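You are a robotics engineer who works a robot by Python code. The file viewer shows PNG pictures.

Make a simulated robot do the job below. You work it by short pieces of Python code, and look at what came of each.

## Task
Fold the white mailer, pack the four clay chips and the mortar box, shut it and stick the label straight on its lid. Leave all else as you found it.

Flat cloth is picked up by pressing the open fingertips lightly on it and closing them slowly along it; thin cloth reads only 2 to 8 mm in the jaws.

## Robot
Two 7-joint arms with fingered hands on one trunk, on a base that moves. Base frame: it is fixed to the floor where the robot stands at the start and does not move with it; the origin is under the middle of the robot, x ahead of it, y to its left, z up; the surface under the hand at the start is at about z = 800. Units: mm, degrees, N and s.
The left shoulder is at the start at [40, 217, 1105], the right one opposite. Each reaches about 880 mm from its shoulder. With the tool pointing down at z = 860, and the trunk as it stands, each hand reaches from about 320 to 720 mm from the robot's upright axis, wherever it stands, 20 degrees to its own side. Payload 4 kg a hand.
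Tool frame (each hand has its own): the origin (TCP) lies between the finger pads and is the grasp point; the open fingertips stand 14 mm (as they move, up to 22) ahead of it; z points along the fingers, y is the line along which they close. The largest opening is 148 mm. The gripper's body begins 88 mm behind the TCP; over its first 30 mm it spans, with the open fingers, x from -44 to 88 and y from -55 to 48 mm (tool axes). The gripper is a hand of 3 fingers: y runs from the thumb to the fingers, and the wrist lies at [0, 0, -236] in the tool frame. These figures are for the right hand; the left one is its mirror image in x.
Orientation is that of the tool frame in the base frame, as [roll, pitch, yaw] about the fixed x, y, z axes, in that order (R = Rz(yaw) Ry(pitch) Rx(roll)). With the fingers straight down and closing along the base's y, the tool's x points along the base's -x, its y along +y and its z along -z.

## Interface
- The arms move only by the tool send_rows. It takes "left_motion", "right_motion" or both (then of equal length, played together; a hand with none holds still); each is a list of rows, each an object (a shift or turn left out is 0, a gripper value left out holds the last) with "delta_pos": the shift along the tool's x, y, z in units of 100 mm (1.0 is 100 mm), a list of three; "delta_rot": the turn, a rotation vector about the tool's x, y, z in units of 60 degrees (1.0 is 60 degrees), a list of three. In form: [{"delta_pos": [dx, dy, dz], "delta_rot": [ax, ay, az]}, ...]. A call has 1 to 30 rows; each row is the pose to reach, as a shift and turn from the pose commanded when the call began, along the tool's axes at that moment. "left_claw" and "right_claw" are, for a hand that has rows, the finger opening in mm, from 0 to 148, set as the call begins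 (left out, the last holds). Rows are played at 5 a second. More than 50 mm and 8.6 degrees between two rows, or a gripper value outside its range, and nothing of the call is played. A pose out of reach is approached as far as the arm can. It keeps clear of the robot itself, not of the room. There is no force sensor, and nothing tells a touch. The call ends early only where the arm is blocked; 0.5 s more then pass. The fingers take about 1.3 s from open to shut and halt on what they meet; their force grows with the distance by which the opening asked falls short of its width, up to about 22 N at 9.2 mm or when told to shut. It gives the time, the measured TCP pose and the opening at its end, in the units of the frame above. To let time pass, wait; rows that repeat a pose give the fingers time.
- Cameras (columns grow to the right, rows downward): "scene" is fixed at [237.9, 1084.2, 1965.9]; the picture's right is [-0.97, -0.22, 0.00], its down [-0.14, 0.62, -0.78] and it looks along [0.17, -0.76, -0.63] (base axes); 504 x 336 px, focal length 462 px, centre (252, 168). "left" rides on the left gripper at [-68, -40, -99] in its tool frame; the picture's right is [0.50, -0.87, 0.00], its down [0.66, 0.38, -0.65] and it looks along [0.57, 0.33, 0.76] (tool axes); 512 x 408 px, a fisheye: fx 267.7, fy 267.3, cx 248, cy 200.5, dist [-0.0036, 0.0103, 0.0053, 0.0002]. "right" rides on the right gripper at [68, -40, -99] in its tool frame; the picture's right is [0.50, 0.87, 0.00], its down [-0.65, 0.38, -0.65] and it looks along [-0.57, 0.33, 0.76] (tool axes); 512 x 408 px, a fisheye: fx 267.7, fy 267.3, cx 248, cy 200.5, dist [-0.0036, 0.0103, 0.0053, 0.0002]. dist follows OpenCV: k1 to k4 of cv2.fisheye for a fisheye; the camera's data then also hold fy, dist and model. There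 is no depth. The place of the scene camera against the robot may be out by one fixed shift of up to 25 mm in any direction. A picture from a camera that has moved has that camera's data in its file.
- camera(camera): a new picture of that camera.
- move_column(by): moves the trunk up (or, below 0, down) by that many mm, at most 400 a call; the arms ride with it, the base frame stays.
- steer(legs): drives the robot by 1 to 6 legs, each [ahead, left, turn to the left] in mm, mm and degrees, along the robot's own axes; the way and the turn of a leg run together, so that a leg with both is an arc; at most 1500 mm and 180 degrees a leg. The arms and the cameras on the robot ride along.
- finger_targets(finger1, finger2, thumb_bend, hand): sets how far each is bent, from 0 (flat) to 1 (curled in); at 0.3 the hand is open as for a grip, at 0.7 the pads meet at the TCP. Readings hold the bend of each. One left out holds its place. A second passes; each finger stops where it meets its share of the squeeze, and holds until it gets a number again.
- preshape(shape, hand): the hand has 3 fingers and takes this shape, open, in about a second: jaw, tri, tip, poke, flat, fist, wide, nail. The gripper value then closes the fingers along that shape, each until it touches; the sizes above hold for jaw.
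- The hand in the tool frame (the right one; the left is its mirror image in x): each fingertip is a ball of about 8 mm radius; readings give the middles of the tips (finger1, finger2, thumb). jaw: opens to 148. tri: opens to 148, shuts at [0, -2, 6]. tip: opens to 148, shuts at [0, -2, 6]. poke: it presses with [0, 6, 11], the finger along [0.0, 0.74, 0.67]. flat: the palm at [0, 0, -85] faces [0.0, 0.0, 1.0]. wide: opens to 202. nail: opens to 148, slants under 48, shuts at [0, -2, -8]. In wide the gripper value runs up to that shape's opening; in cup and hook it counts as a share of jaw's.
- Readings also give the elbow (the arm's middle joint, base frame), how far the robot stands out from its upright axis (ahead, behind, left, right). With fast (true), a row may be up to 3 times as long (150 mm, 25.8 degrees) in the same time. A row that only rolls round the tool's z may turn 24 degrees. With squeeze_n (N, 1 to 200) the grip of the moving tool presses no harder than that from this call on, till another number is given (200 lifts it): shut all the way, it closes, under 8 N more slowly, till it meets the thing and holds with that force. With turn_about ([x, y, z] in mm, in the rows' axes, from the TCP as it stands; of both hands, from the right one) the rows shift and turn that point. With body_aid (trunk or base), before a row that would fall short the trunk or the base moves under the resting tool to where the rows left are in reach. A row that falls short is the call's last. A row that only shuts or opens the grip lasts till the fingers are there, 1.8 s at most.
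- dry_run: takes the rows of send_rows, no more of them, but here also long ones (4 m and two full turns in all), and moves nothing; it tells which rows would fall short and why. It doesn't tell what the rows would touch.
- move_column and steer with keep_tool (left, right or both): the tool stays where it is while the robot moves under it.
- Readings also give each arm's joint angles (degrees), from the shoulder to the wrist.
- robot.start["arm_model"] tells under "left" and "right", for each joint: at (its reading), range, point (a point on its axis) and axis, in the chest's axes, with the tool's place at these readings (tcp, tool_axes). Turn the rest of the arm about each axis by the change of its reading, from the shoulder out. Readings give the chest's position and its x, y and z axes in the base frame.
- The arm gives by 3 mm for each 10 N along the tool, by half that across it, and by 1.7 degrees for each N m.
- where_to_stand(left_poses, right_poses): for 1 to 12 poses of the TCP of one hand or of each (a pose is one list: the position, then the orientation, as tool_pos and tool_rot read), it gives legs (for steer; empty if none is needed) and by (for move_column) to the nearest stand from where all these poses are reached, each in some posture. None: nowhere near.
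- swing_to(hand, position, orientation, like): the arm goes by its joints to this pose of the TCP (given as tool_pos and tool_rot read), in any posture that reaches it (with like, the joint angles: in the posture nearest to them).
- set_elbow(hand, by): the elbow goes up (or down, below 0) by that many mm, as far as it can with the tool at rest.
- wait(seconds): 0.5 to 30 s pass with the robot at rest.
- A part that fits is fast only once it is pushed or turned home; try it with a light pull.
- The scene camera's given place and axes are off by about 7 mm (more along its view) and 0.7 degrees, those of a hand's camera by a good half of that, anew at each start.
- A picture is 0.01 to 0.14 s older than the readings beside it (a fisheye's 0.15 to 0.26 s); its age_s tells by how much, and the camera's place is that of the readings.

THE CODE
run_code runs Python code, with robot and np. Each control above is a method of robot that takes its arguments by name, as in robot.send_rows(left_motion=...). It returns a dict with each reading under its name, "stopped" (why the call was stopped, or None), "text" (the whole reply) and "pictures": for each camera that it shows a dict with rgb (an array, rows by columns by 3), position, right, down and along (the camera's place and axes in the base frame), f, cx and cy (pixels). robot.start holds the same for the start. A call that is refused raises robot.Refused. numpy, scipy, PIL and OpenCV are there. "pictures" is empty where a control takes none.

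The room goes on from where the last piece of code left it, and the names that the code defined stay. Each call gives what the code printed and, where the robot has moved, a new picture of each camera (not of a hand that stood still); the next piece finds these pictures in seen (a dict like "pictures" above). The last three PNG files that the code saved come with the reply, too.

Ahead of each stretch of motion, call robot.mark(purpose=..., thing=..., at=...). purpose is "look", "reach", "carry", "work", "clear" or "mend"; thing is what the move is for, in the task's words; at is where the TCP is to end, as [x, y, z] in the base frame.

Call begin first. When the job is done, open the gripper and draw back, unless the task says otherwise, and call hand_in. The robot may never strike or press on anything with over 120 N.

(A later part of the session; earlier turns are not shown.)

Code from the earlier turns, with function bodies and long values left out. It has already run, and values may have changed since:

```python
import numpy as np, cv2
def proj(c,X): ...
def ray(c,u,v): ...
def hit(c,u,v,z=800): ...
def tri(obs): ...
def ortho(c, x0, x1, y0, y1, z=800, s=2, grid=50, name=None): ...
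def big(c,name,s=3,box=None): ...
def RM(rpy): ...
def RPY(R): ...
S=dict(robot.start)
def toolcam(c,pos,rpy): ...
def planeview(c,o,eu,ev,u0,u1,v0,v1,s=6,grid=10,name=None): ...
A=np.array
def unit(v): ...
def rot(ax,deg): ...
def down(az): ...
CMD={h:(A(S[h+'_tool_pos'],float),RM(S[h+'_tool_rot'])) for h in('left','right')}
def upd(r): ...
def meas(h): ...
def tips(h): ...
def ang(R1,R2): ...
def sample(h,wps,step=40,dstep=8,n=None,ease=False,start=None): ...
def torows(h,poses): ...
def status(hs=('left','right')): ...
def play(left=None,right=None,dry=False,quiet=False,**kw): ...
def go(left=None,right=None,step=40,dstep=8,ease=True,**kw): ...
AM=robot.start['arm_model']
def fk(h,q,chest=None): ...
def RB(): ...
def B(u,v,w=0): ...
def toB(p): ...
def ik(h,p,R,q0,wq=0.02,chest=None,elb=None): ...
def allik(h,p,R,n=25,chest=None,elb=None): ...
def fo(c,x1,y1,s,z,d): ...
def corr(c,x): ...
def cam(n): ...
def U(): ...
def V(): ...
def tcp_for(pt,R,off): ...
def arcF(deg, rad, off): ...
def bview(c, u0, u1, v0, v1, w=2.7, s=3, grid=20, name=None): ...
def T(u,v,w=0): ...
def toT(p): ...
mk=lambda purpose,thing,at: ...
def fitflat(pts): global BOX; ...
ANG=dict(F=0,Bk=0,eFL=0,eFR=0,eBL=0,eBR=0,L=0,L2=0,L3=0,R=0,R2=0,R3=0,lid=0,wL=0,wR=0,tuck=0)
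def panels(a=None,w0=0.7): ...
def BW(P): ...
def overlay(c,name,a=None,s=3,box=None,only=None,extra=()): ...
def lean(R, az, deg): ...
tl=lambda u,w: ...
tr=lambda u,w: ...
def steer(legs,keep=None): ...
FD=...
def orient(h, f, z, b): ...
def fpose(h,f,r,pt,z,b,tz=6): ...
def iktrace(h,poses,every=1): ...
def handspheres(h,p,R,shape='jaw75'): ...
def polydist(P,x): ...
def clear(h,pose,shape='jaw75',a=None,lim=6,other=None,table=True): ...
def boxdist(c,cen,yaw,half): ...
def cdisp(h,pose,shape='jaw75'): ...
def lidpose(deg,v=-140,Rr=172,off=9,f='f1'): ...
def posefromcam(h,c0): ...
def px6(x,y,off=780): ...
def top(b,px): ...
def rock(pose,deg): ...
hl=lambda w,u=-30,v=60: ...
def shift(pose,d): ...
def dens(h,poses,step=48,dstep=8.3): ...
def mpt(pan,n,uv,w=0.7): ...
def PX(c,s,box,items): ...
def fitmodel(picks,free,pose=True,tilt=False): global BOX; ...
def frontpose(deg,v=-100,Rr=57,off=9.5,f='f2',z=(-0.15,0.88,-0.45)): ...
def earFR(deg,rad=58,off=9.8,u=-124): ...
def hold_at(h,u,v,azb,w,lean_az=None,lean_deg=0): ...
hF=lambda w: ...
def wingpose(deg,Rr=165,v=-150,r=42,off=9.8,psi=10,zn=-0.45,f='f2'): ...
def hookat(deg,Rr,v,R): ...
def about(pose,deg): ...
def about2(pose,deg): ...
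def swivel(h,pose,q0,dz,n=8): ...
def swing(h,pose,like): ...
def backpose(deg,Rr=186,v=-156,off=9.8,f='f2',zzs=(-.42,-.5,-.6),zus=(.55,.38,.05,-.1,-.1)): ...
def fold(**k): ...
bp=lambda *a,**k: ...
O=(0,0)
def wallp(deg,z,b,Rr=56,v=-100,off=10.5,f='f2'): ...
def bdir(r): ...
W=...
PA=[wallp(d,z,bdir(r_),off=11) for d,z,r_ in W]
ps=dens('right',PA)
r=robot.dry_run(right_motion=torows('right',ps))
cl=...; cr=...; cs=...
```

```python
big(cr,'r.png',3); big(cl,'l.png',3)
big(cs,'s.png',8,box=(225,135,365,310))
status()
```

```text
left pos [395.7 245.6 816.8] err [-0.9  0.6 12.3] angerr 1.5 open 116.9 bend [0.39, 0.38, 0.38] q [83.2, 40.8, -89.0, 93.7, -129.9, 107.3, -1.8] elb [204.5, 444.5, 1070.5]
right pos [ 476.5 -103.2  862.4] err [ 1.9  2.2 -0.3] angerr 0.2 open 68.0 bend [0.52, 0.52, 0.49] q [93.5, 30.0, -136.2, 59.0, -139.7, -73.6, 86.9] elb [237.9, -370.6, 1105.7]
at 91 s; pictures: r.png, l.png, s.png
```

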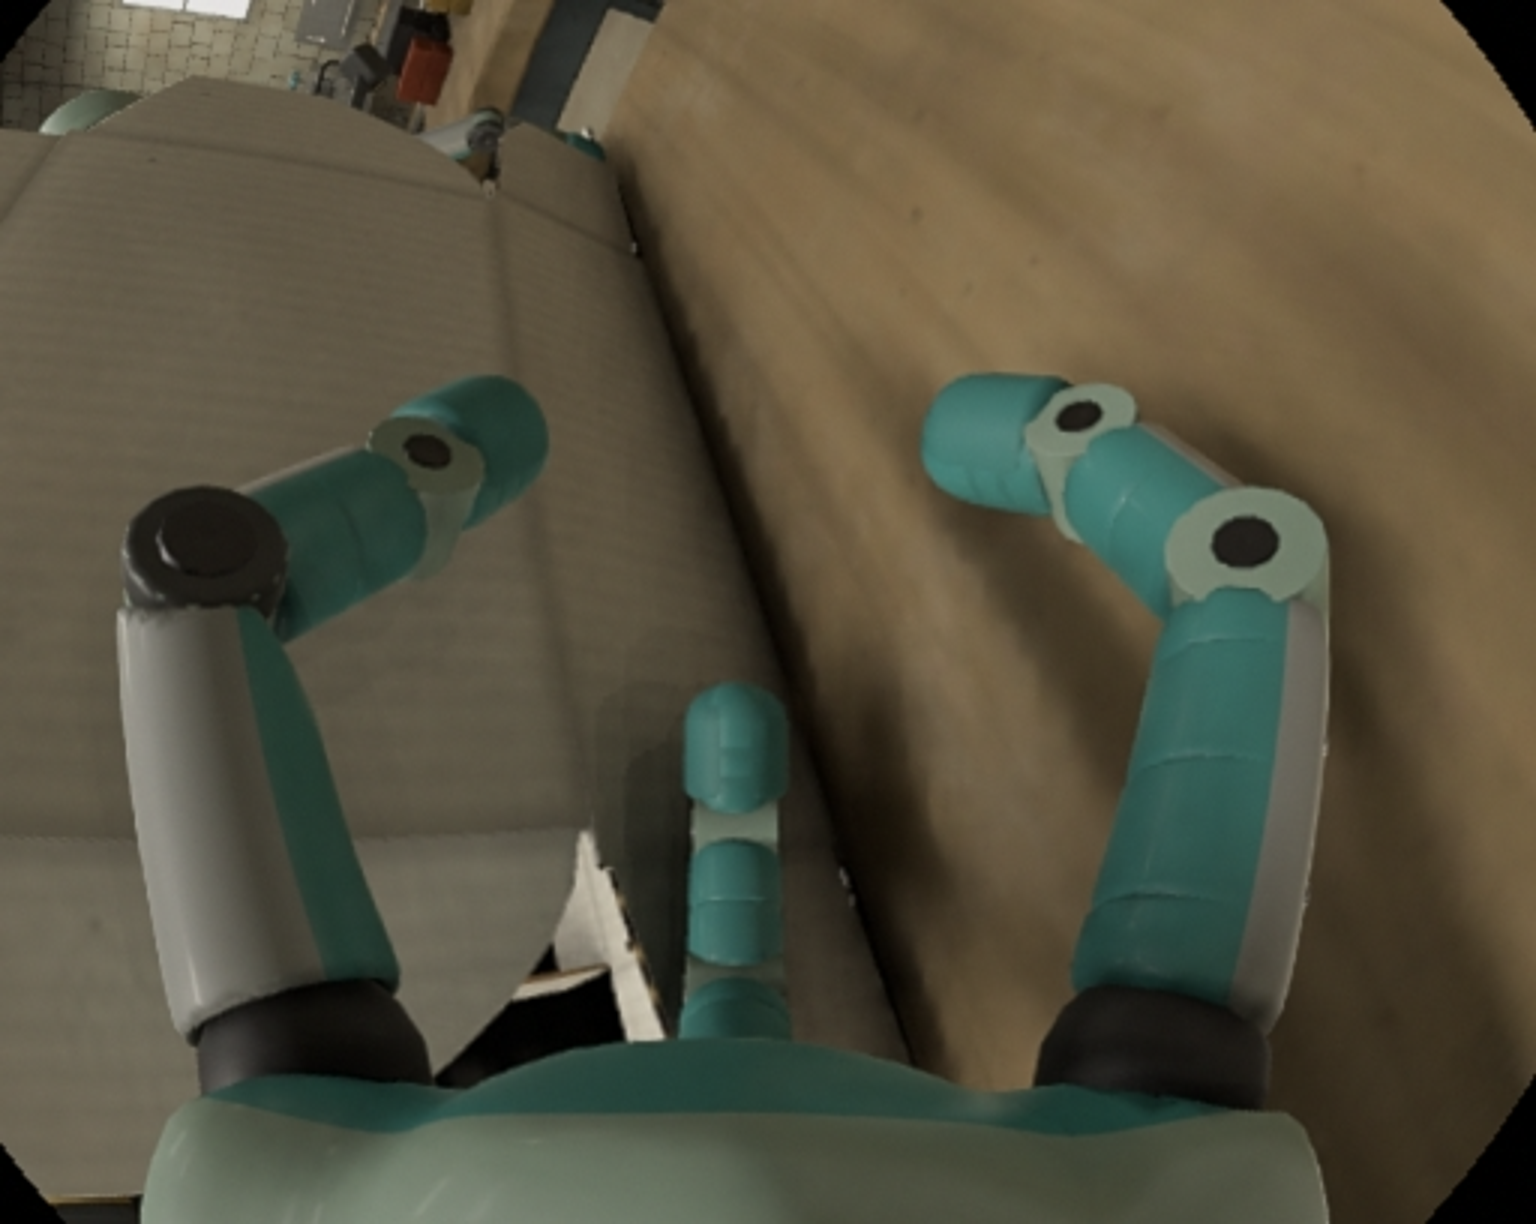

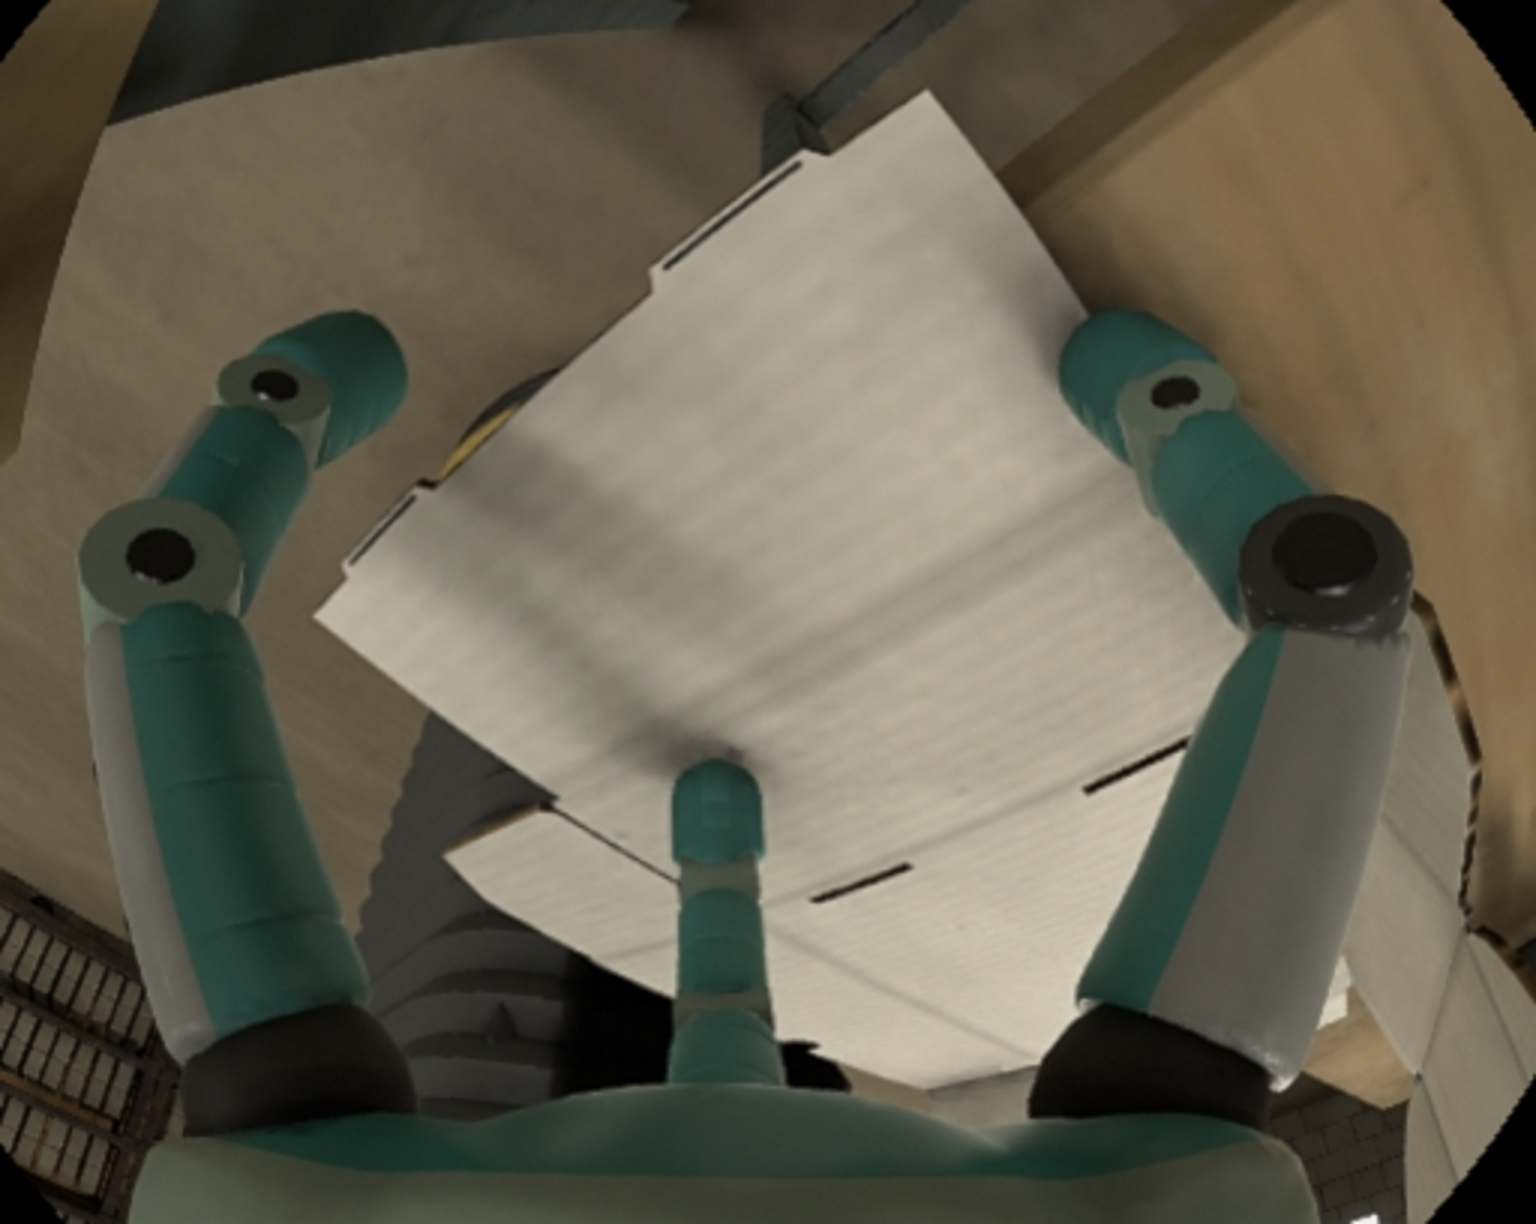

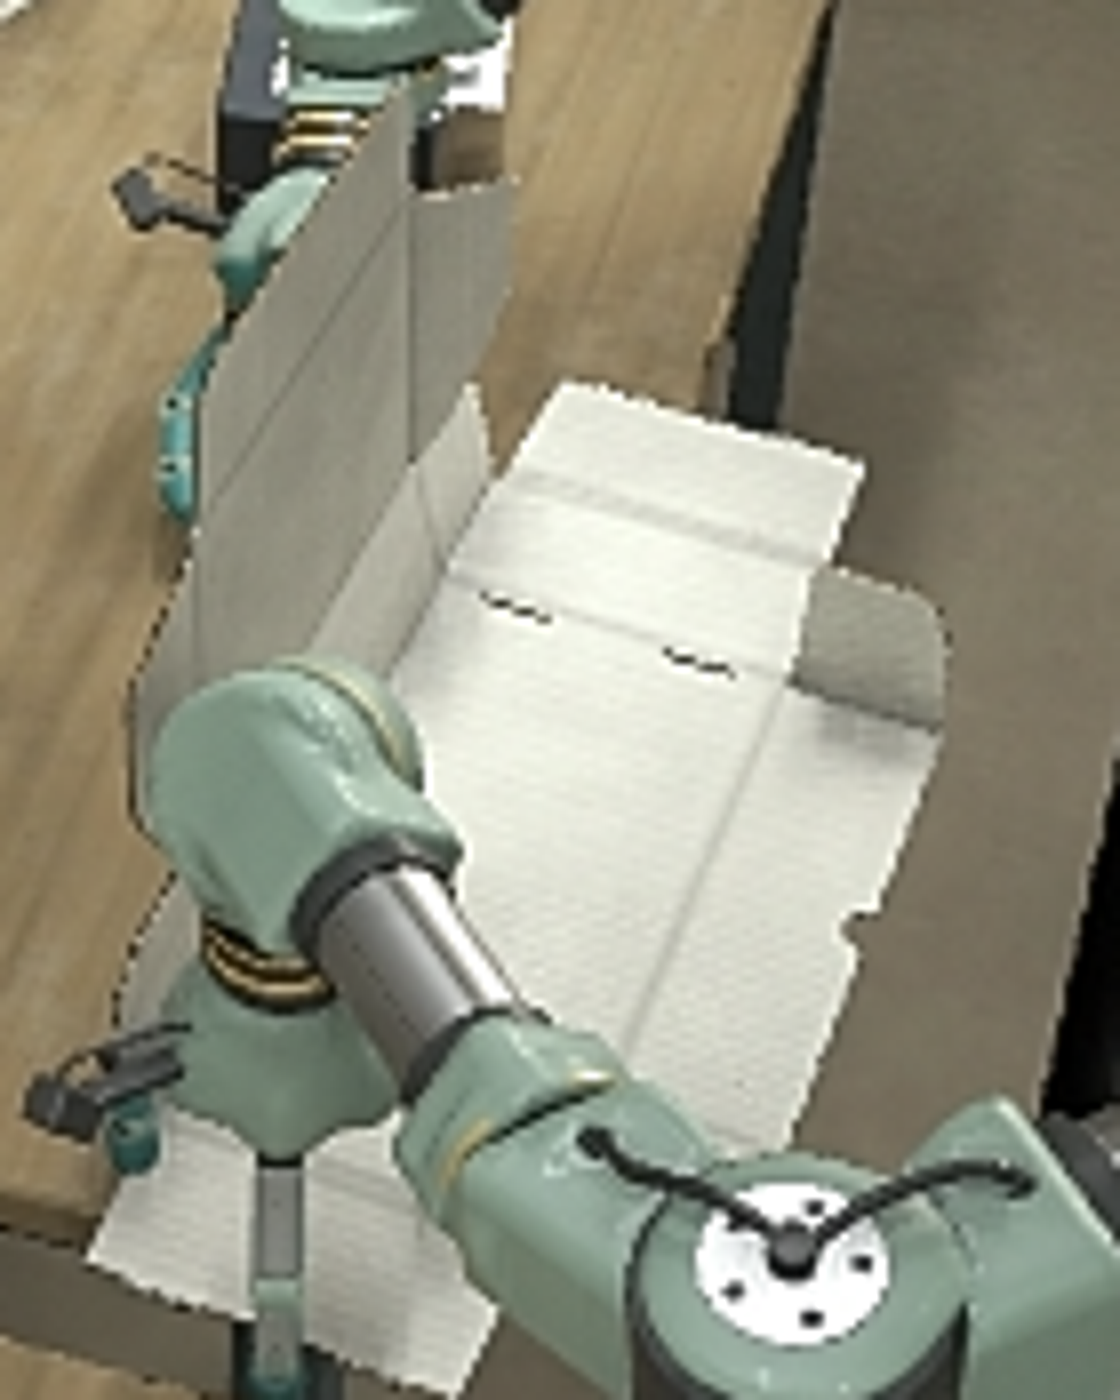

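```python
pk=PX(cr,3,O,[('Bk',(83,-122.5),(845,880)),('Bk',(83,122.5),(633,247)),('lid',(154.5,-114),(588,830)),('lid',(154.5,114),(490,195)),('lid',(312,114),(57,135))])
pk+=PX(cl,3,O,[('base',(-60,119.5),(812,901)),('base',(-26,119.5),(910,866)),('base',(26,119.5),(1086,792)),('eFL',(-84,199.5),(548,806)),('eFL',(-136,199.5),(443,855)),('L3',(75.3,275.5),(928,90)),('L3',(-75.3,275.5),(314,617)),('Bk',(152,122.5),(1465,915)),('Bk',(154.5,-114),(1418,1075))])
pk+=PX(cs,8,(225,135,365,310),[('lid',(312,-114),(410,200)),('lid',(312,114),(195,545)),('lid',(154.5,-114),(415,470)),('Bk',(83,-122.5),(447,570)),('R3',(-75.3,-275.5),(865,463)),('R3',(75.3,-275.5),(565,381)),('L3',(-75.3,275.5),(455,1397)),('L3',(75.3,275.5),(87,1260)),('F',(-154,-122.5),(942,735)),('wR',(284,-180),(517,180)),('eBR',(136,-199.5),(472,383)),('eFR',(-84,-199.5),(812,565))])
ANG.update(Bk=77,lid=10,wR=30,L=0,L3=0)
fitmodel(pk,['Bk','lid','wR','eBR','eFR'],pose=True)
ANG['eBR']=float(ANG['eBR'])
print('left tips', np.round([toB(t) for t in tips('left')],1), np.round([toT(t) for t in tips('left')],1))
print(clear('right',meas('right'),'jaw75',lim=8))
```

```text
c [344.4  15.5] T [-251.4   20.3] yaw -10.9 tilt None {'Bk': 79.5, 'lid': 9.5, 'wR': 21.5, 'eBR': -4.3, 'eFR': 90.0}
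res [13.5  3.9  2.8  2.1  5.   0.5  1.2  1.5  1.   1.1  2.4  1.6  5.2  1.3  1.5  1.   0.7  2.1  1.1  0.8  1.4  1.5  0.9  0.8  0.7  0.2]
left tips [[-16.  297.5  11.3]
 [-38.5 187.3  11.6]
 [ 71.7 224.5   9.4]] [[-234.8  317.7   11.3]
 [-269.2  210.7   11.6]
 [-155.6  235.6    9.4]]
f21/eBR:-2 f20/eBR:4 f21/Bk:6 f22/Bk:8 f22/eBR:8
at 91 s; pictures: none, as the robot has not moved
```

```python
ANG.update(eBR=0,eFR=90)
def earpt(side,d,a,wall,rad=58,off=10.5,hw=38):
    # side +1 left, -1 right; d +1 back, -1 front
    th=np.radians(wall); up=A([d*np.cos(th),0,np.sin(th)]); m=A([-d*np.sin(th),0,np.cos(th)]); o=A([0,side,0.])
    a=np.radians(a); e=np.cos(a)*o+np.sin(a)*m; n=-np.sin(a)*o+np.cos(a)*m
    return A([d*82,side*122.5,0.7])+hw*up+rad*e-off*n
def zBR(a):
    zu=np.interp(a,[0,45,90,135,165],[-0.05,0.12,0.35,0.55,0.62]); zz=np.interp(a,[0,90,165],[-0.5,-0.54,-0.52]); return (zu,np.sqrt(1-zu**2-zz**2),zz)
def bBR(a):
    r=np.radians(np.interp(a,[0,90,165],[58,45,40])); return (np.sin(r),0,-np.cos(r))
def eBRp(a,wall=79,**k): return fpose('right','f1',42,earpt(-1,1,a,wall,**k),zBR(a),bBR(a),tz=4)
print('f1 dir now',RB().T@CMD['right'][1]@unit(FD['right']['f1']),'z',RB().T@CMD['right'][1][:,2])
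for a in (-8,0,20,45,70,90,115,135,150,165):
    p=eBRp(a); print(a,np.round(toB(p[0])),clear('right',p,'jaw75',{'eBR':max(a,0)},lim=8),cdisp('right',p))
# withdrawal
R0=CMD['right'][1]; p0=CMD['right'][0]
Ra=orient('right','f1',(-0.15,0.85,-0.5),bBR(0))
w1=(B(160,-140,85),Ra); w2=(B(150,-222,92),Ra); w3=(B(95,-232,84),eBRp(0)[1]); w4=shift(eBRp(-10,rad=75),RB()@A([0,0,4]))
wp=[w1,w2,w3,w4,eBRp(-8)]
ps=sample('right',wp,step=15,dstep=4)
for p in ps: print(np.round(toB(p[0])),clear('right',p,'jaw75',lim=8),cdisp('right',p))
```

```text
f1 dir now [ 0.8 -0.1 -0.5] z [-0.2  0.9 -0.4]
-8 [  71. -174.   55.] th1/wR:-5 th2/wR:-0 thtip/wR:5 th0/wR:7 (70, 'wrist')
0 [  63. -176.   56.] th1/wR:2 f1tip/eBR:4 f12/eBR:6 th2/wR:7 (77, 'wrist')
20 [  43. -172.   60.] f1tip/eBR:4 f12/eBR:7 (109, 'wrist')
45 [  22. -158.   65.] f1tip/eBR:3 f12/eBR:7 (146, 'cam')
70 [   8. -134.   69.] f1tip/eBR:2 f12/eBR:7 (172, 'cam')
90 [   5. -110.   71.] f1tip/eBR:1 f21/eFR:6 f12/eBR:6 (193, 'cam')
115 [ 10. -81.  72.] f1tip/eBR:0 f12/eBR:5 (214, 'cam')
135 [ 23. -60.  71.] f1tip/eBR:-0 f12/eBR:4 (226, 'cam')
150 [ 36. -48.  71.] f1tip/eBR:-1 f12/eBR:3 (229, 'cam')
165 [ 52. -39.  69.] f1tip/eBR:-1 f12/eBR:2 thtip/lid:7 cam/wR:8 (228, 'cam')
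[ 153. -107.   69.] f21/eBR:1 f20/eBR:8 f22/eBR:8 (48, 'wrist')
[ 156. -120.   75.] f21/eBR:4 (55, 'wrist')
[ 159. -133.   81.]  (64, 'wrist')
[ 159. -146.   86.]  (69, 'wrist')
[ 157. -161.   87.]  (67, 'body')
[ 156. -175.   88.]  (58, 'body')
[ 154. -189.   89.]  (52, 'body')
[ 152. -204.   90.]  (44, 'palm')
[ 150. -218.   92.]  (34, 'palm')
[ 140. -224.   90.]  (32, 'palm')
[ 125. -226.   88.]  (34, 'palm')
[ 111. -229.   86.]  (37, 'palm')
[  97. -232.   84.]  (45, 'palm')
[  90. -222.   78.]  (53, 'palm')
[  85. -211.   71.]  (59, 'body')
[  80. -199.   64.] th2/wR:6 thtip/wR:7 (63, 'body')
[  75. -187.   57.] th2/wR:1 th1/wR:1 thtip/wR:4 (70, 'body')
[  71. -174.   55.] th1/wR:-5 th2/wR:-0 thtip/wR:5 th0/wR:7 (70, 'wrist')
at 91 s; pictures: none, as the robot has not moved
```

```python
def zBR(a):
    zu=np.interp(a,[0,45,90,135,165],[-0.03,0.1,0.27,0.52,0.62]); zz=np.interp(a,[0,90,165],[-0.47,-0.56,-0.52]); return (zu,np.sqrt(1-zu**2-zz**2),zz)
def bBR(a):
    r=np.radians(np.interp(a,[0,90,165],[74,52,45])); return (np.sin(r),0,-np.cos(r))
Ra=orient('right','f1',(-0.15,0.86,-0.48),bBR(0))
w1=(B(160,-145,84),Ra); w2=(B(146,-220,88),Ra); w3=(B(92,-228,76),eBRp(0)[1]); w4=eBRp(-10,rad=66)
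ps1=sample('right',[w1,w2,w3,w4],step=34,dstep=7,ease=True)
for p in ps1: print(np.round(toB(p[0])),clear('right',p,'jaw75',lim=10),cdisp('right',p))
AA=(5,22,42,62,82,102,120,136,150,161,169)
ps2=[eBRp(a,wall=np.interp(a,[0,40,90,169],[80,85,80,73]),rad=np.interp(a,[0,60],[64,58])) for a in AA]
for a,p in zip(AA,ps2): print(a,np.round(toB(p[0])),clear('right',p,'jaw75',{'eBR':a,'Bk':np.interp(a,[0,40,90,169],[80,85,80,73])},lim=8))
ps=dens('right',ps1+ps2); print(len(ps)); iktrace('right',ps,2)
r=robot.dry_run(right_motion=torows('right',ps)); print(r['text'][:600])
```

```text
[ 153. -105.   67.] f21/eBR:3 f20/eBR:9 f22/eBR:9 (44, 'wrist')
[ 156. -124.   75.] f21/eBR:9 (51, 'wrist')
[ 159. -142.   83.]  (61, 'wrist')
[ 155. -170.   85.]  (57, 'body')
[ 150. -200.   87.]  (42, 'body')
[ 137. -221.   86.]  (30, 'palm')
[ 107. -226.   79.]  (37, 'palm')
[  86. -217.   68.]  (53, 'body')
[  75. -195.   52.]  (64, 'body')
[  70. -185.   45.] f2tip/R:4 f2tip/R2:4 f22/R2:5 f22/R:6 f22/R3:6 f2tip/R3:7 f2tip/table:7 f22/table:8 f21/R3:8 (64, 'wrist')
5 [  53. -186.   49.] f1tip/eBR:4 f12/eBR:6
22 [  34. -179.   53.] f1tip/eBR:4 f12/eBR:7
42 [  15. -166.   56.] f1tip/eBR:3 f12/eBR:7
62 [   4. -146.   60.] f1tip/eBR:2 f12/eBR:7
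82 [  -2. -124.   64.] f1tip/eBR:1 f12/eBR:6
102 [ -0. -99.  67.] f1tip/eBR:1 f21/eFR:2 f12/eBR:6
120 [  8. -77.  68.] f1tip/eBR:0 f12/eBR:5
136 [ 21. -59.  69.] f1tip/eBR:-0 f12/eBR:4
150 [ 34. -47.  68.] f1tip/eBR:-1 f12/eBR:3
161 [ 47. -40.  67.] f1tip/eBR:-1 f12/eBR:2
169 [ 55. -36.  66.] f1tip/eBR:-2 f12/eBR:2
21
0 e0.0 [  93.6   30.5 -136.4   57.4 -140.8  -75.5   85.3] elb [ 238.6 -373.  1107. ] wr [ 193.7 -316.2  164. ]
2 e0.0 [  97.6   33.9 -137.5   59.  -146.   -75.8   77.2] elb [ 227.3 -392.4 1127.9] wr [ 195.5 -346.   195.2]
4 e0.0 [  99.3   40.1 -138.9   60.6 -147.   -80.4   76.5] elb [ 204.7 -425.7 1133.4] wr [ 185.2 -403.2  200.5]
6 e0.1 [ 105.    50.5 -142.1   79.6 -153.6  -64.1   66.6] elb [ 156.9 -476.2 1149.1] wr [ 122.6 -432.6  191.1]
8 e0.0 [ 102.9   52.2 -141.1   91.  -156.2  -48.9   57.4] elb [ 150.8 -482.9 1139. ] wr [  81.9 -402.4  162.7]
10 e0.0 [ 104.1   53.8 -141.9   97.9 -157.8  -41.7   54.9] elb [ 142.1 -489.9 1141.5] wr [  56.3 -392.8  161.2]
12 e0.0 [ 108.5   57.3 -143.7  114.8 -159.6  -18.9   52.3] elb [ 121.9 -503.7 1152.6] wr [  -6.8 -367.   176.7]
14 e0.1 [ 100.8   57.7 -130.   128.2 -161.    12.1   49.8] elb [ 127.4 -502.4 1129.7] wr [ -58.1 -312.   194.3]
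16 e0.9 [  54.    51.4  -70.6  134.6 -161.    58.4   22. ] elb [ 121.4 -473.7  969.3] wr [ -93.5 -246.5  196.9]
18 e23.1 [  46.9   41.8  -57.4  128.6 -161.    69.6   18.4] elb [ 135.3 -430.5  922.4] wr [ -69.1 -214.5  201. ]
20 e30.5 [  55.5   41.1  -66.6  124.  -161.    66.8   30.3] elb [ 161.4 -425.5  952.2] wr [ -50.1 -197.1  204.5]
right hand would fall short: row 18, 19, 20, 21 (row 18: joint 5 at its end (1 is at the shoulder); short by 17.0 mm and 6.0 degrees; another posture of the arm reaches the last pose; with body_aid the robot looks for a place from which the rows are in reach)
right fingertips at the last pose, as now bent (base frame): [[404.0, -63.0, 844.0], [368.0, -1.0, 850.0], [417.0, -18.0, 900.0]]
at 91 s; pictures: scene
```

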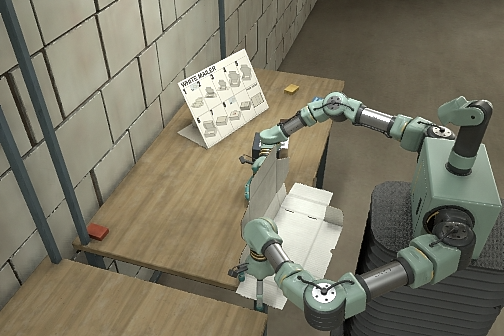

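```python
def mind(h,pose,shape,a,skip=(),table=True):
    sp=handspheres(h,*pose,shape); best=(99,'')
    pans=[(n,BW(P)) for n,(P,_) in panels(a).items()]
    for m,c,r in sp:
        for n,W in pans:
            if any(m.startswith(s0) and n==s1 for s0,s1 in skip): continue
            if np.linalg.norm(c-W.mean(0))>175+r: continue
            d=polydist(W,c)-r-0.9
            if d<best[0]: best=(d,m+'/'+n)
    return best
q0=A([95,50,-115,125,-150,45,40.])
for zu,zz in [(0.45,-0.55),(0.45,-0.62),(0.4,-0.68),(0.5,-0.62),(0.5,-0.68),(0.38,-0.6),(0.55,-0.7)]:
    for roll in (20,35,50):
        z=(zu,np.sqrt(1-zu**2-zz**2),zz); b=(np.sin(np.radians(roll)),0,-np.cos(np.radians(roll)))
        p=fpose('right','f1',42,earpt(-1,1,169,73,hw=44),z,b,tz=4)
        q,e,pts=ik('right',*p,q0,0.02)
        print(zu,zz,roll,'e%.1f'%e,q,'|',clear('right',p,'jaw75',{'eBR':165,'Bk':75},lim=6))
```

```text
0.45 -0.55 20 e0.0 [  76.6   45.8  -91.9  122.3 -157.6   47.2   76.7] | cam/wR:-16 th2/lid:-9 thtip/lid:-7 th1/lid:-7 f1tip/eBR:-6 f12/eBR:-3
0.45 -0.55 35 e0.0 [  73.8   45.5  -90.2  124.4 -161.    50.2   56.5] | cam/wR:-13 f1tip/eBR:-7 f12/eBR:-4
0.45 -0.55 50 e0.2 [  60.8   44.7  -76.1  126.  -161.    57.5   23.3] | f1tip/eBR:-7 f12/eBR:-5 f11/eBR:5
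0.45 -0.62 20 e0.0 [  81.5   42.9  -95.3  121.7 -155.    53.1   75.8] | cam/wR:-19 th1/lid:-10 th2/lid:-8 f1tip/eBR:-6 thtip/lid:-5 f12/eBR:-2 th0/lid:5
0.45 -0.62 35 e0.0 [  84.7   42.1 -101.6  124.1 -160.5   52.6   61.3] | cam/wR:-8 f1tip/eBR:-7 f12/eBR:-4
0.45 -0.62 50 e0.3 [  68.9   42.9  -83.9  126.  -161.    62.6   23.2] | f1tip/eBR:-7 f12/eBR:-5 f11/eBR:6
0.4 -0.68 20 e0.0 [  86.6   41.1  -99.3  119.4 -146.5   52.2   69.5] | cam/wR:-16 th1/lid:-10 th2/lid:-8 f1tip/eBR:-6 thtip/lid:-6 f12/eBR:-3 th0/lid:4
0.4 -0.68 35 e0.0 [  90.    40.2 -105.9  122.2 -151.9   50.6   54.3] | cam/wR:-8 f1tip/eBR:-7 f12/eBR:-4 cam/lid:4
0.4 -0.68 50 e0.0 [  93.1   39.6 -112.7  124.4 -157.8   48.5   40.3] | f1tip/eBR:-7 f12/eBR:-5 f11/eBR:4
0.5 -0.62 20 e0.0 [  80.6   41.6  -94.4  123.  -160.9   59.7   80.8] | cam/wR:-16 th1/lid:-10 f1tip/eBR:-6 th2/lid:-5 f12/eBR:-2 thtip/lid:-1 th0/lid:5
0.5 -0.62 35 e4.0 [  70.8   41.1  -83.   124.4 -161.    66.7   47.7] | f1tip/eBR:-7 f12/eBR:-3 cam/wR:-3
0.5 -0.62 50 e8.8 [  67.3   41.5  -80.6  125.5 -161.    67.4   21. ] | f1tip/eBR:-7 f12/eBR:-5
0.5 -0.68 20 e0.0 [  84.8   38.5  -97.2  121.7 -158.    65.    80.7] | cam/wR:-13 th1/lid:-10 f1tip/eBR:-6 f12/eBR:-2 th2/lid:-2 th0/lid:1 thtip/lid:3
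0.5 -0.68 35 e1.6 [  84.9   37.6  -99.3  123.9 -161.    66.5   57.8] | f1tip/eBR:-6 f12/eBR:-3 cam/wR:1 thtip/lid:5
0.5 -0.68 50 e7.2 [  82.4   38.3  -97.9  125.2 -161.    67.3   29.2] | f1tip/eBR:-7 f12/eBR:-5
0.38 -0.6 20 e0.0 [  82.2   45.1  -96.8  119.7 -146.4   42.9   68.6] | cam/wR:-10 thtip/lid:-9 th2/lid:-8 th1/lid:-6 f1tip/eBR:-6 f12/eBR:-3
0.38 -0.6 35 e0.0 [  84.9   44.6 -102.3  122.1 -152.8   41.9   55.9] | cam/wR:-17 f1tip/eBR:-7 f12/eBR:-4
0.38 -0.6 50 e0.0 [  87.5   44.3 -108.2  123.9 -159.6   40.6   43.6] | f1tip/eBR:-8 f12/eBR:-6 f11/eBR:3 cam/wR:5
0.55 -0.7 20 e0.1 [  91.9   34.3 -105.6  121.6 -161.    69.2   94.3] | th1/lid:-7 f1tip/eBR:-5 cam/wR:-4 th0/lid:-2 f12/eBR:-1 th2/lid:4
0.55 -0.7 35 e5.3 [  97.4   31.  -113.7  123.  -161.    66.2   74.3] | f1tip/eBR:-6 f12/eBR:-3 thtip/lid:-1 th2/lid:0
0.55 -0.7 50 e12.0 [  96.2   31.  -114.   124.4 -161.    67.    42.7] | f1tip/eBR:-7 f12/eBR:-4
at 91 s; pictures: none, as the robot has not moved
```

```python
def zBR(a):
    zu=np.interp(a,[0,45,90,135,165],[-0.03,0.08,0.2,0.34,0.39]); zz=np.interp(a,[0,45,90,135,165],[-0.47,-0.55,-0.62,-0.68,-0.7]); return (zu,np.sqrt(1-zu**2-zz**2),zz)
def bBR(a):
    r=np.radians(np.interp(a,[0,90,165],[72,52,49])); return (np.sin(r),0,-np.cos(r))
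Ra=orient('right','f1',(-0.15,0.86,-0.48),bBR(0))
w1=(B(160,-145,84),Ra); w2=(B(146,-220,88),Ra); w3=(B(92,-228,78),eBRp(0)[1]); w4=eBRp(-10,rad=66,hw=41)
ps1=sample('right',[w1,w2,w3,w4],step=34,dstep=7,ease=True)
AA=(5,22,42,62,82,102,120,136,150,161,169)
wl=lambda a: np.interp(a,[0,40,90,169],[80,85,80,73])
ps2=[eBRp(a,wall=wl(a),rad=np.interp(a,[0,60],[63,56]),hw=np.interp(a,[0,90],[41,44])) for a in AA]
print(clear('right',ps1[-1],'jaw75',lim=10))
for a,p in zip(AA,ps2): print(a,np.round(toB(p[0])),clear('right',p,'jaw75',{'eBR':a,'Bk':wl(a)},lim=8))
ps=dens('right',ps1+ps2); print(len(ps))
r=robot.dry_run(right_motion=torows('right',ps)); print(r['text'][:600])
if 'every row is in reach' in r['text']:
    mk('reach','right back ear of the mailer',ps1[-1][0])
    play(right=dens('right',ps1))
    cs=cam('scene'); cr=cam('right')
    overlay(cs,'s.png',None,7,box=(210,130,370,310)); overlay(cr,'r.png',None,s=2)
    print(np.round([toB(t) for t in tips('right')],1))
```

```text
f2tip/R:9 f2tip/R2:9
5 [  54. -184.   53.] f1tip/eBR:4 f12/eBR:6
22 [  35. -178.   58.] f1tip/eBR:4 f12/eBR:7
42 [  16. -164.   61.] f1tip/eBR:3 f12/eBR:7
62 [   6. -146.   65.] f1tip/eBR:2 f12/eBR:7
82 [   0. -125.   69.] f1tip/eBR:1 cam/wR:3 f12/eBR:6
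102 [   0. -102.   70.] f1tip/eBR:1 cam/wR:4 f12/eBR:5
120 [  6. -82.  69.] f1tip/eBR:-0 f12/eBR:4
136 [ 15. -66.  67.] f1tip/eBR:-1 f12/eBR:3
150 [ 26. -54.  65.] f1tip/eBR:-1 f12/eBR:2
161 [ 36. -47.  62.] f1tip/eBR:-2 f12/eBR:1
169 [ 44. -43.  60.] f1tip/eBR:-2 f12/eBR:-0
20
every row is in reach
right fingertips at the last pose, as now bent (base frame): [[406.0, -65.0, 850.0], [347.0, -26.0, 838.0], [396.0, -4.0, 887.0]]
["right joints allow a turn about the tool's z of: [120.0, -230.0]"]
right pos [ 377.3 -177.7  852.8] err [-1.9  1.7  3.4] angerr 0.2 open 68.0 bend [0.52, 0.52, 0.49] q [104.7, 51.8, -142.5, 94.4, -155.4, -45.6, 57.3] elb [154.6, -482.8, 1145.0]
[[ 108.9 -183.8   39.1]
 [  39.  -195.3   26.5]
 [  58.5 -160.9   87.8]]
at 93 s; pictures: scene, right, s.png, r.png
```

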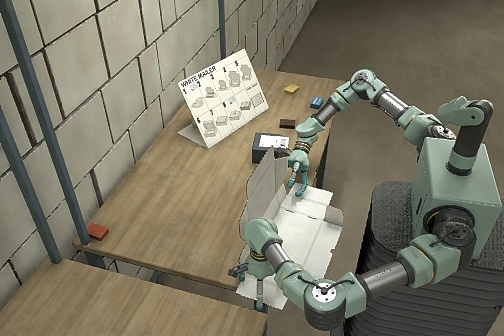

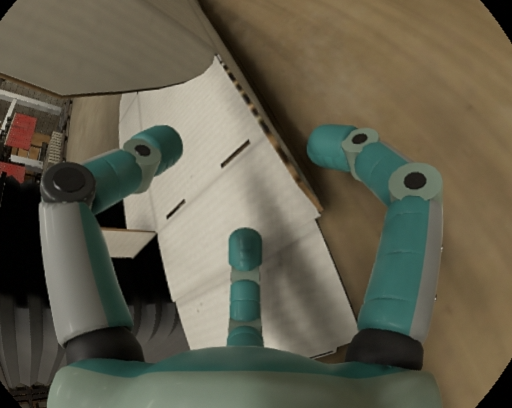

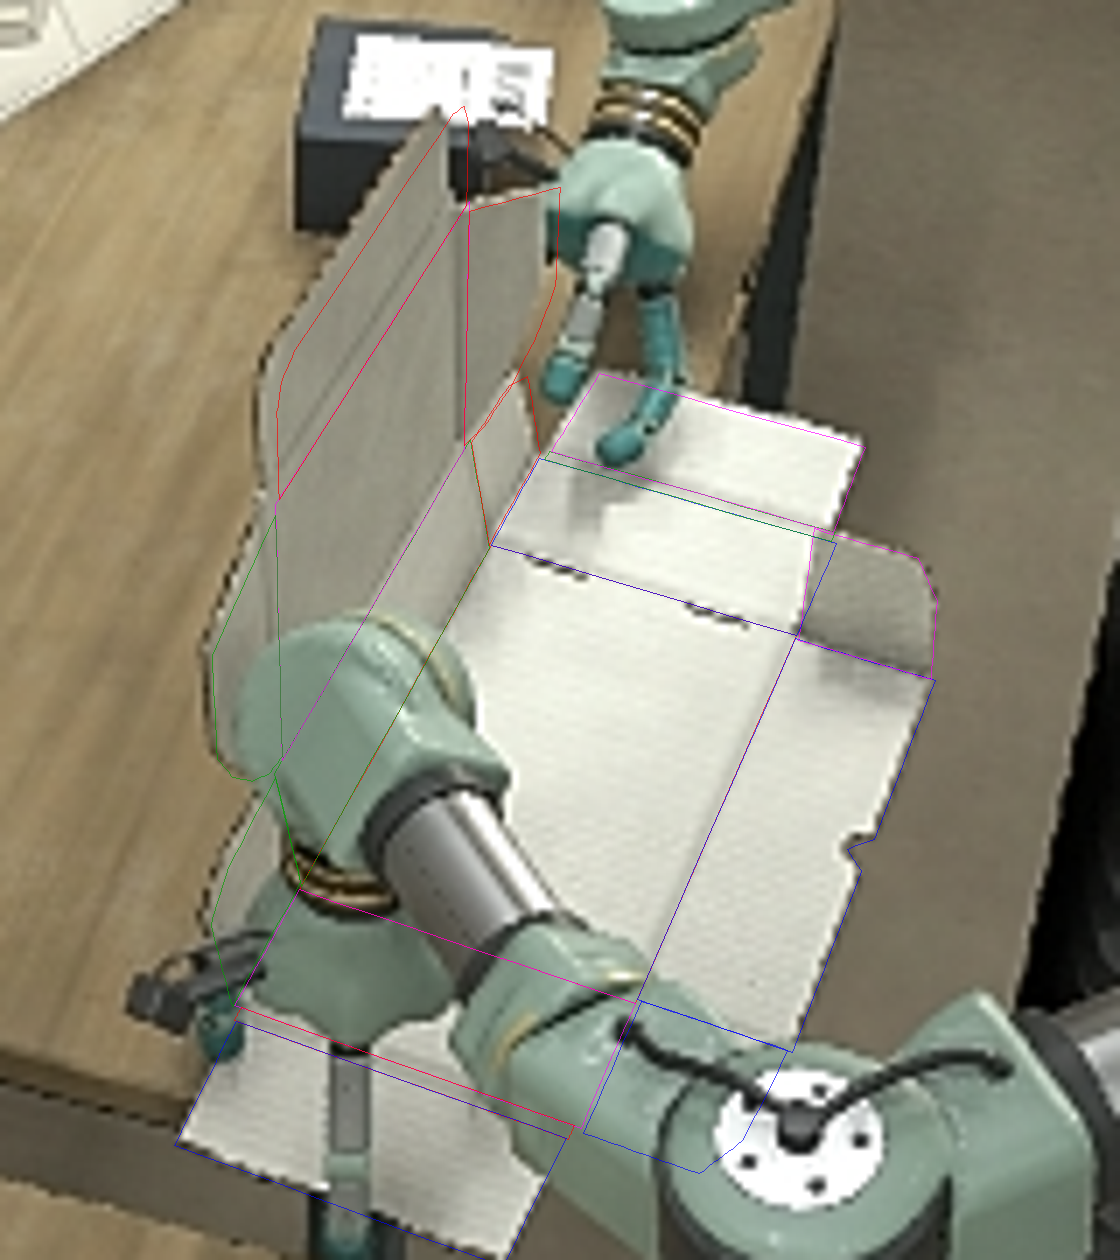

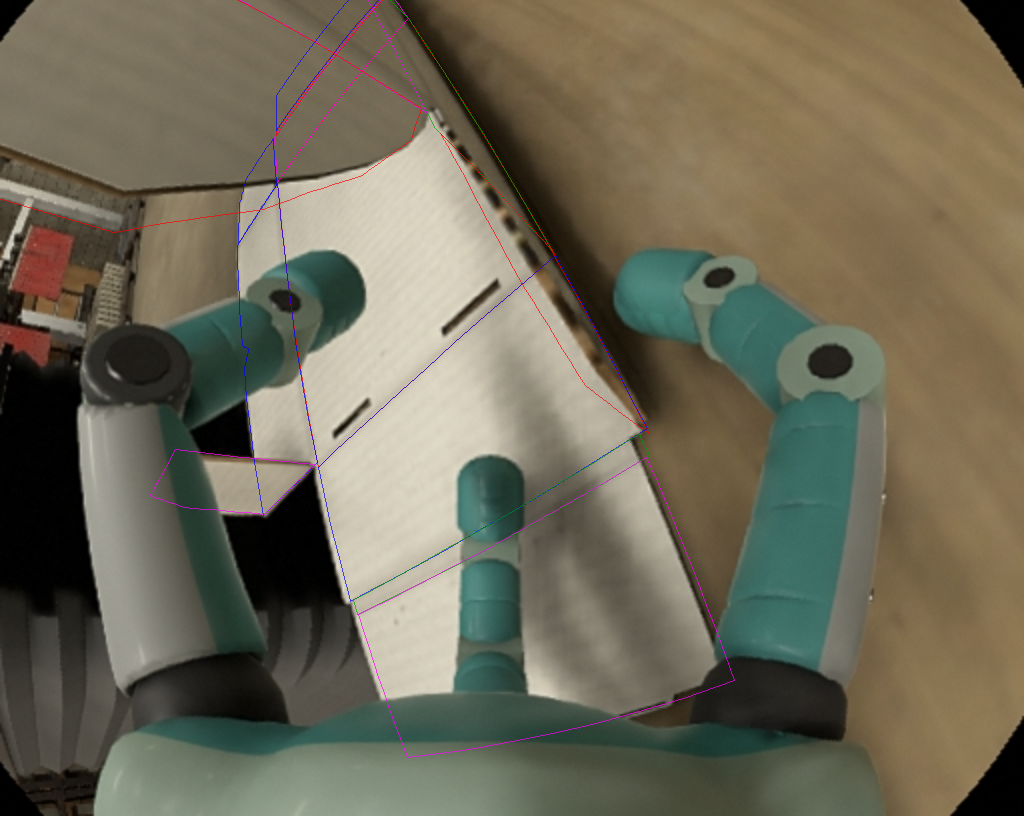

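```python
ANG.update(Bk=77,lid=9)
wl=lambda a: np.interp(a,[0,40,90,169],[78,83,78,71])
ps2=[eBRp(a,wall=wl(a),rad=np.interp(a,[0,60],[63,56]),hw=np.interp(a,[0,90],[41,44])) for a in AA]
mk('work','right back ear of the mailer',ps2[-1][0])
play(right=dens('right',ps2[:7]))
cs=cam('scene'); cr=cam('right'); cl=cam('left')
a=dict(eBR=118,Bk=76)
overlay(cs,'s.png',a,7,box=(210,130,370,310)); overlay(cr,'r.png',a,s=2); overlay(cl,'l.png',a,s=2)
print(np.round([toB(t) for t in tips('right')],1))
```

```text
["right joints allow a turn about the tool's z of: [220.0, -230.0]"]
right pos [337.8 -65.1 871. ] err [1.2 1.2 0.1] angerr 0.3 open 67.8 bend [0.53, 0.52, 0.49] q [103.7, 46.7, -125.0, 131.0, -155.3, 32.8, 45.8] elb [177.6, -452.4, 1151.6]
[[  39.9 -100.9   57.6]
 [ -26.8  -81.6   49.6]
 [  15.   -49.5  100.2]]
at 96 s; pictures: scene, right, s.png, r.png, l.png
```

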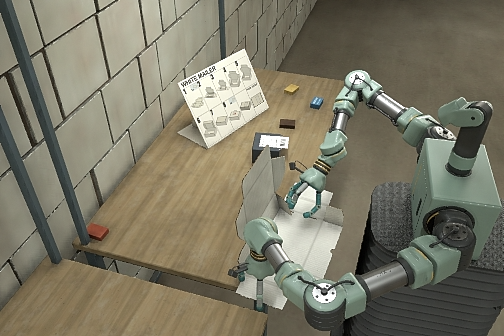

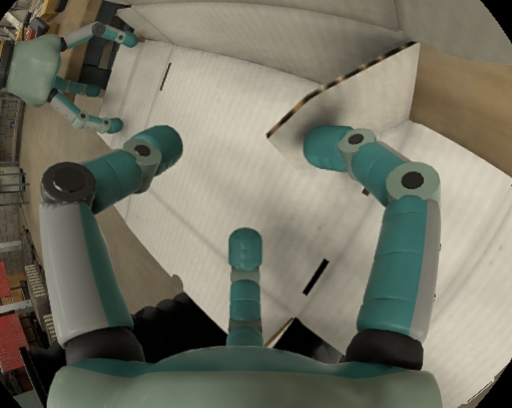

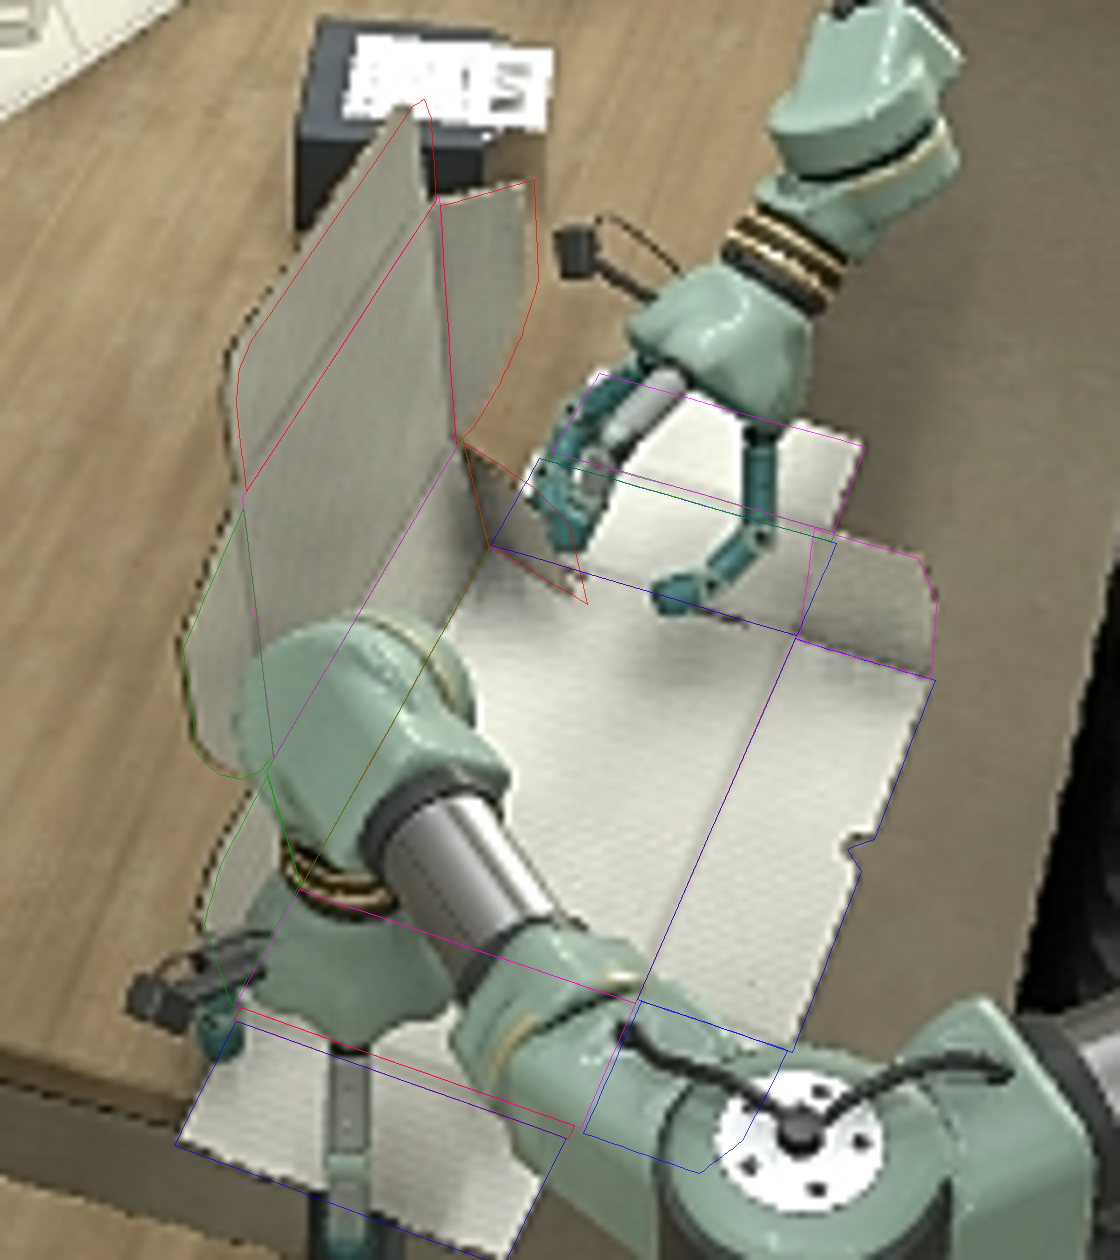

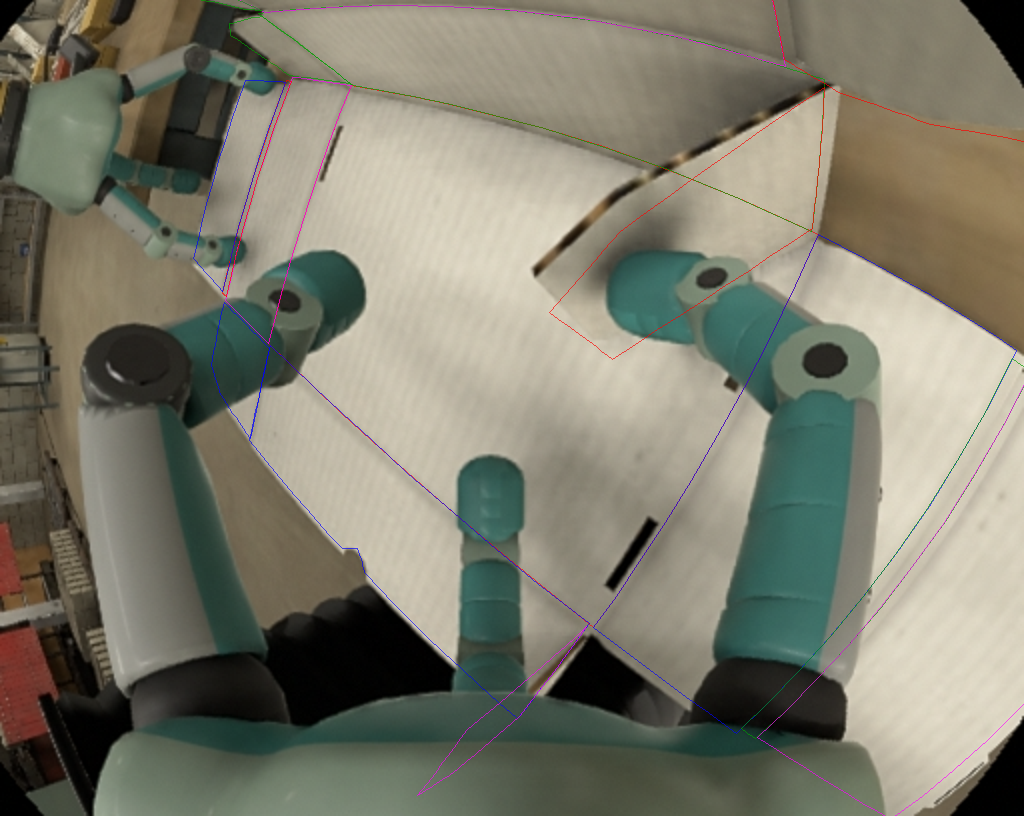

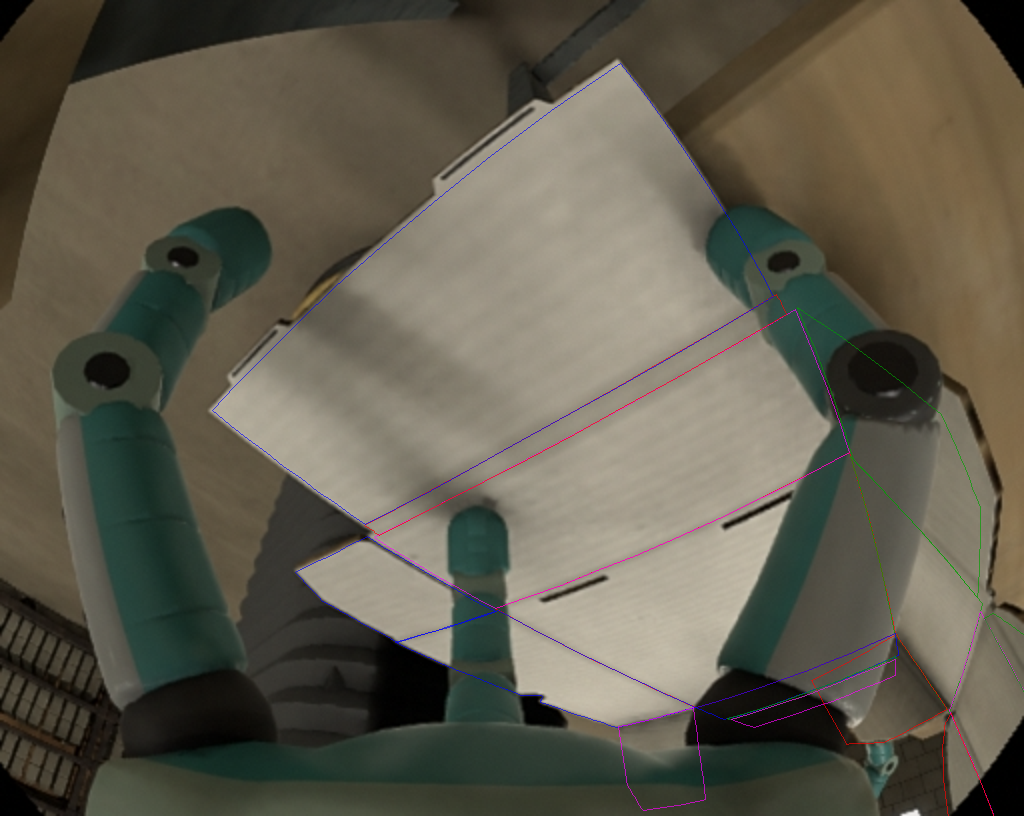

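```python
play(right=dens('right',ps2[7:]))
cs=cam('scene'); cr=cam('right')
a=dict(eBR=166,Bk=73)
overlay(cs,'s.png',a,7,box=(210,130,370,310)); overlay(cr,'r.png',a,s=2)
print(np.round([toB(t) for t in tips('right')],1))
```

```text
["right joints allow a turn about the tool's z of: [190.0, -230.0]"]
right pos [383.3 -32.4 861.6] err [2.4 3.  1.4] angerr 0.5 open 68.3 bend [0.52, 0.52, 0.49] q [97.5, 37.7, -116.8, 124.2, -156.3, 47.4, 43.0] elb [217.3, -408.2, 1138.1]
[[ 78.9 -66.7  51.2]
 [ 12.6 -38.6  38.9]
 [ 56.2  -7.4  88.5]]
at 97 s; pictures: scene, right, s.png, r.png
```

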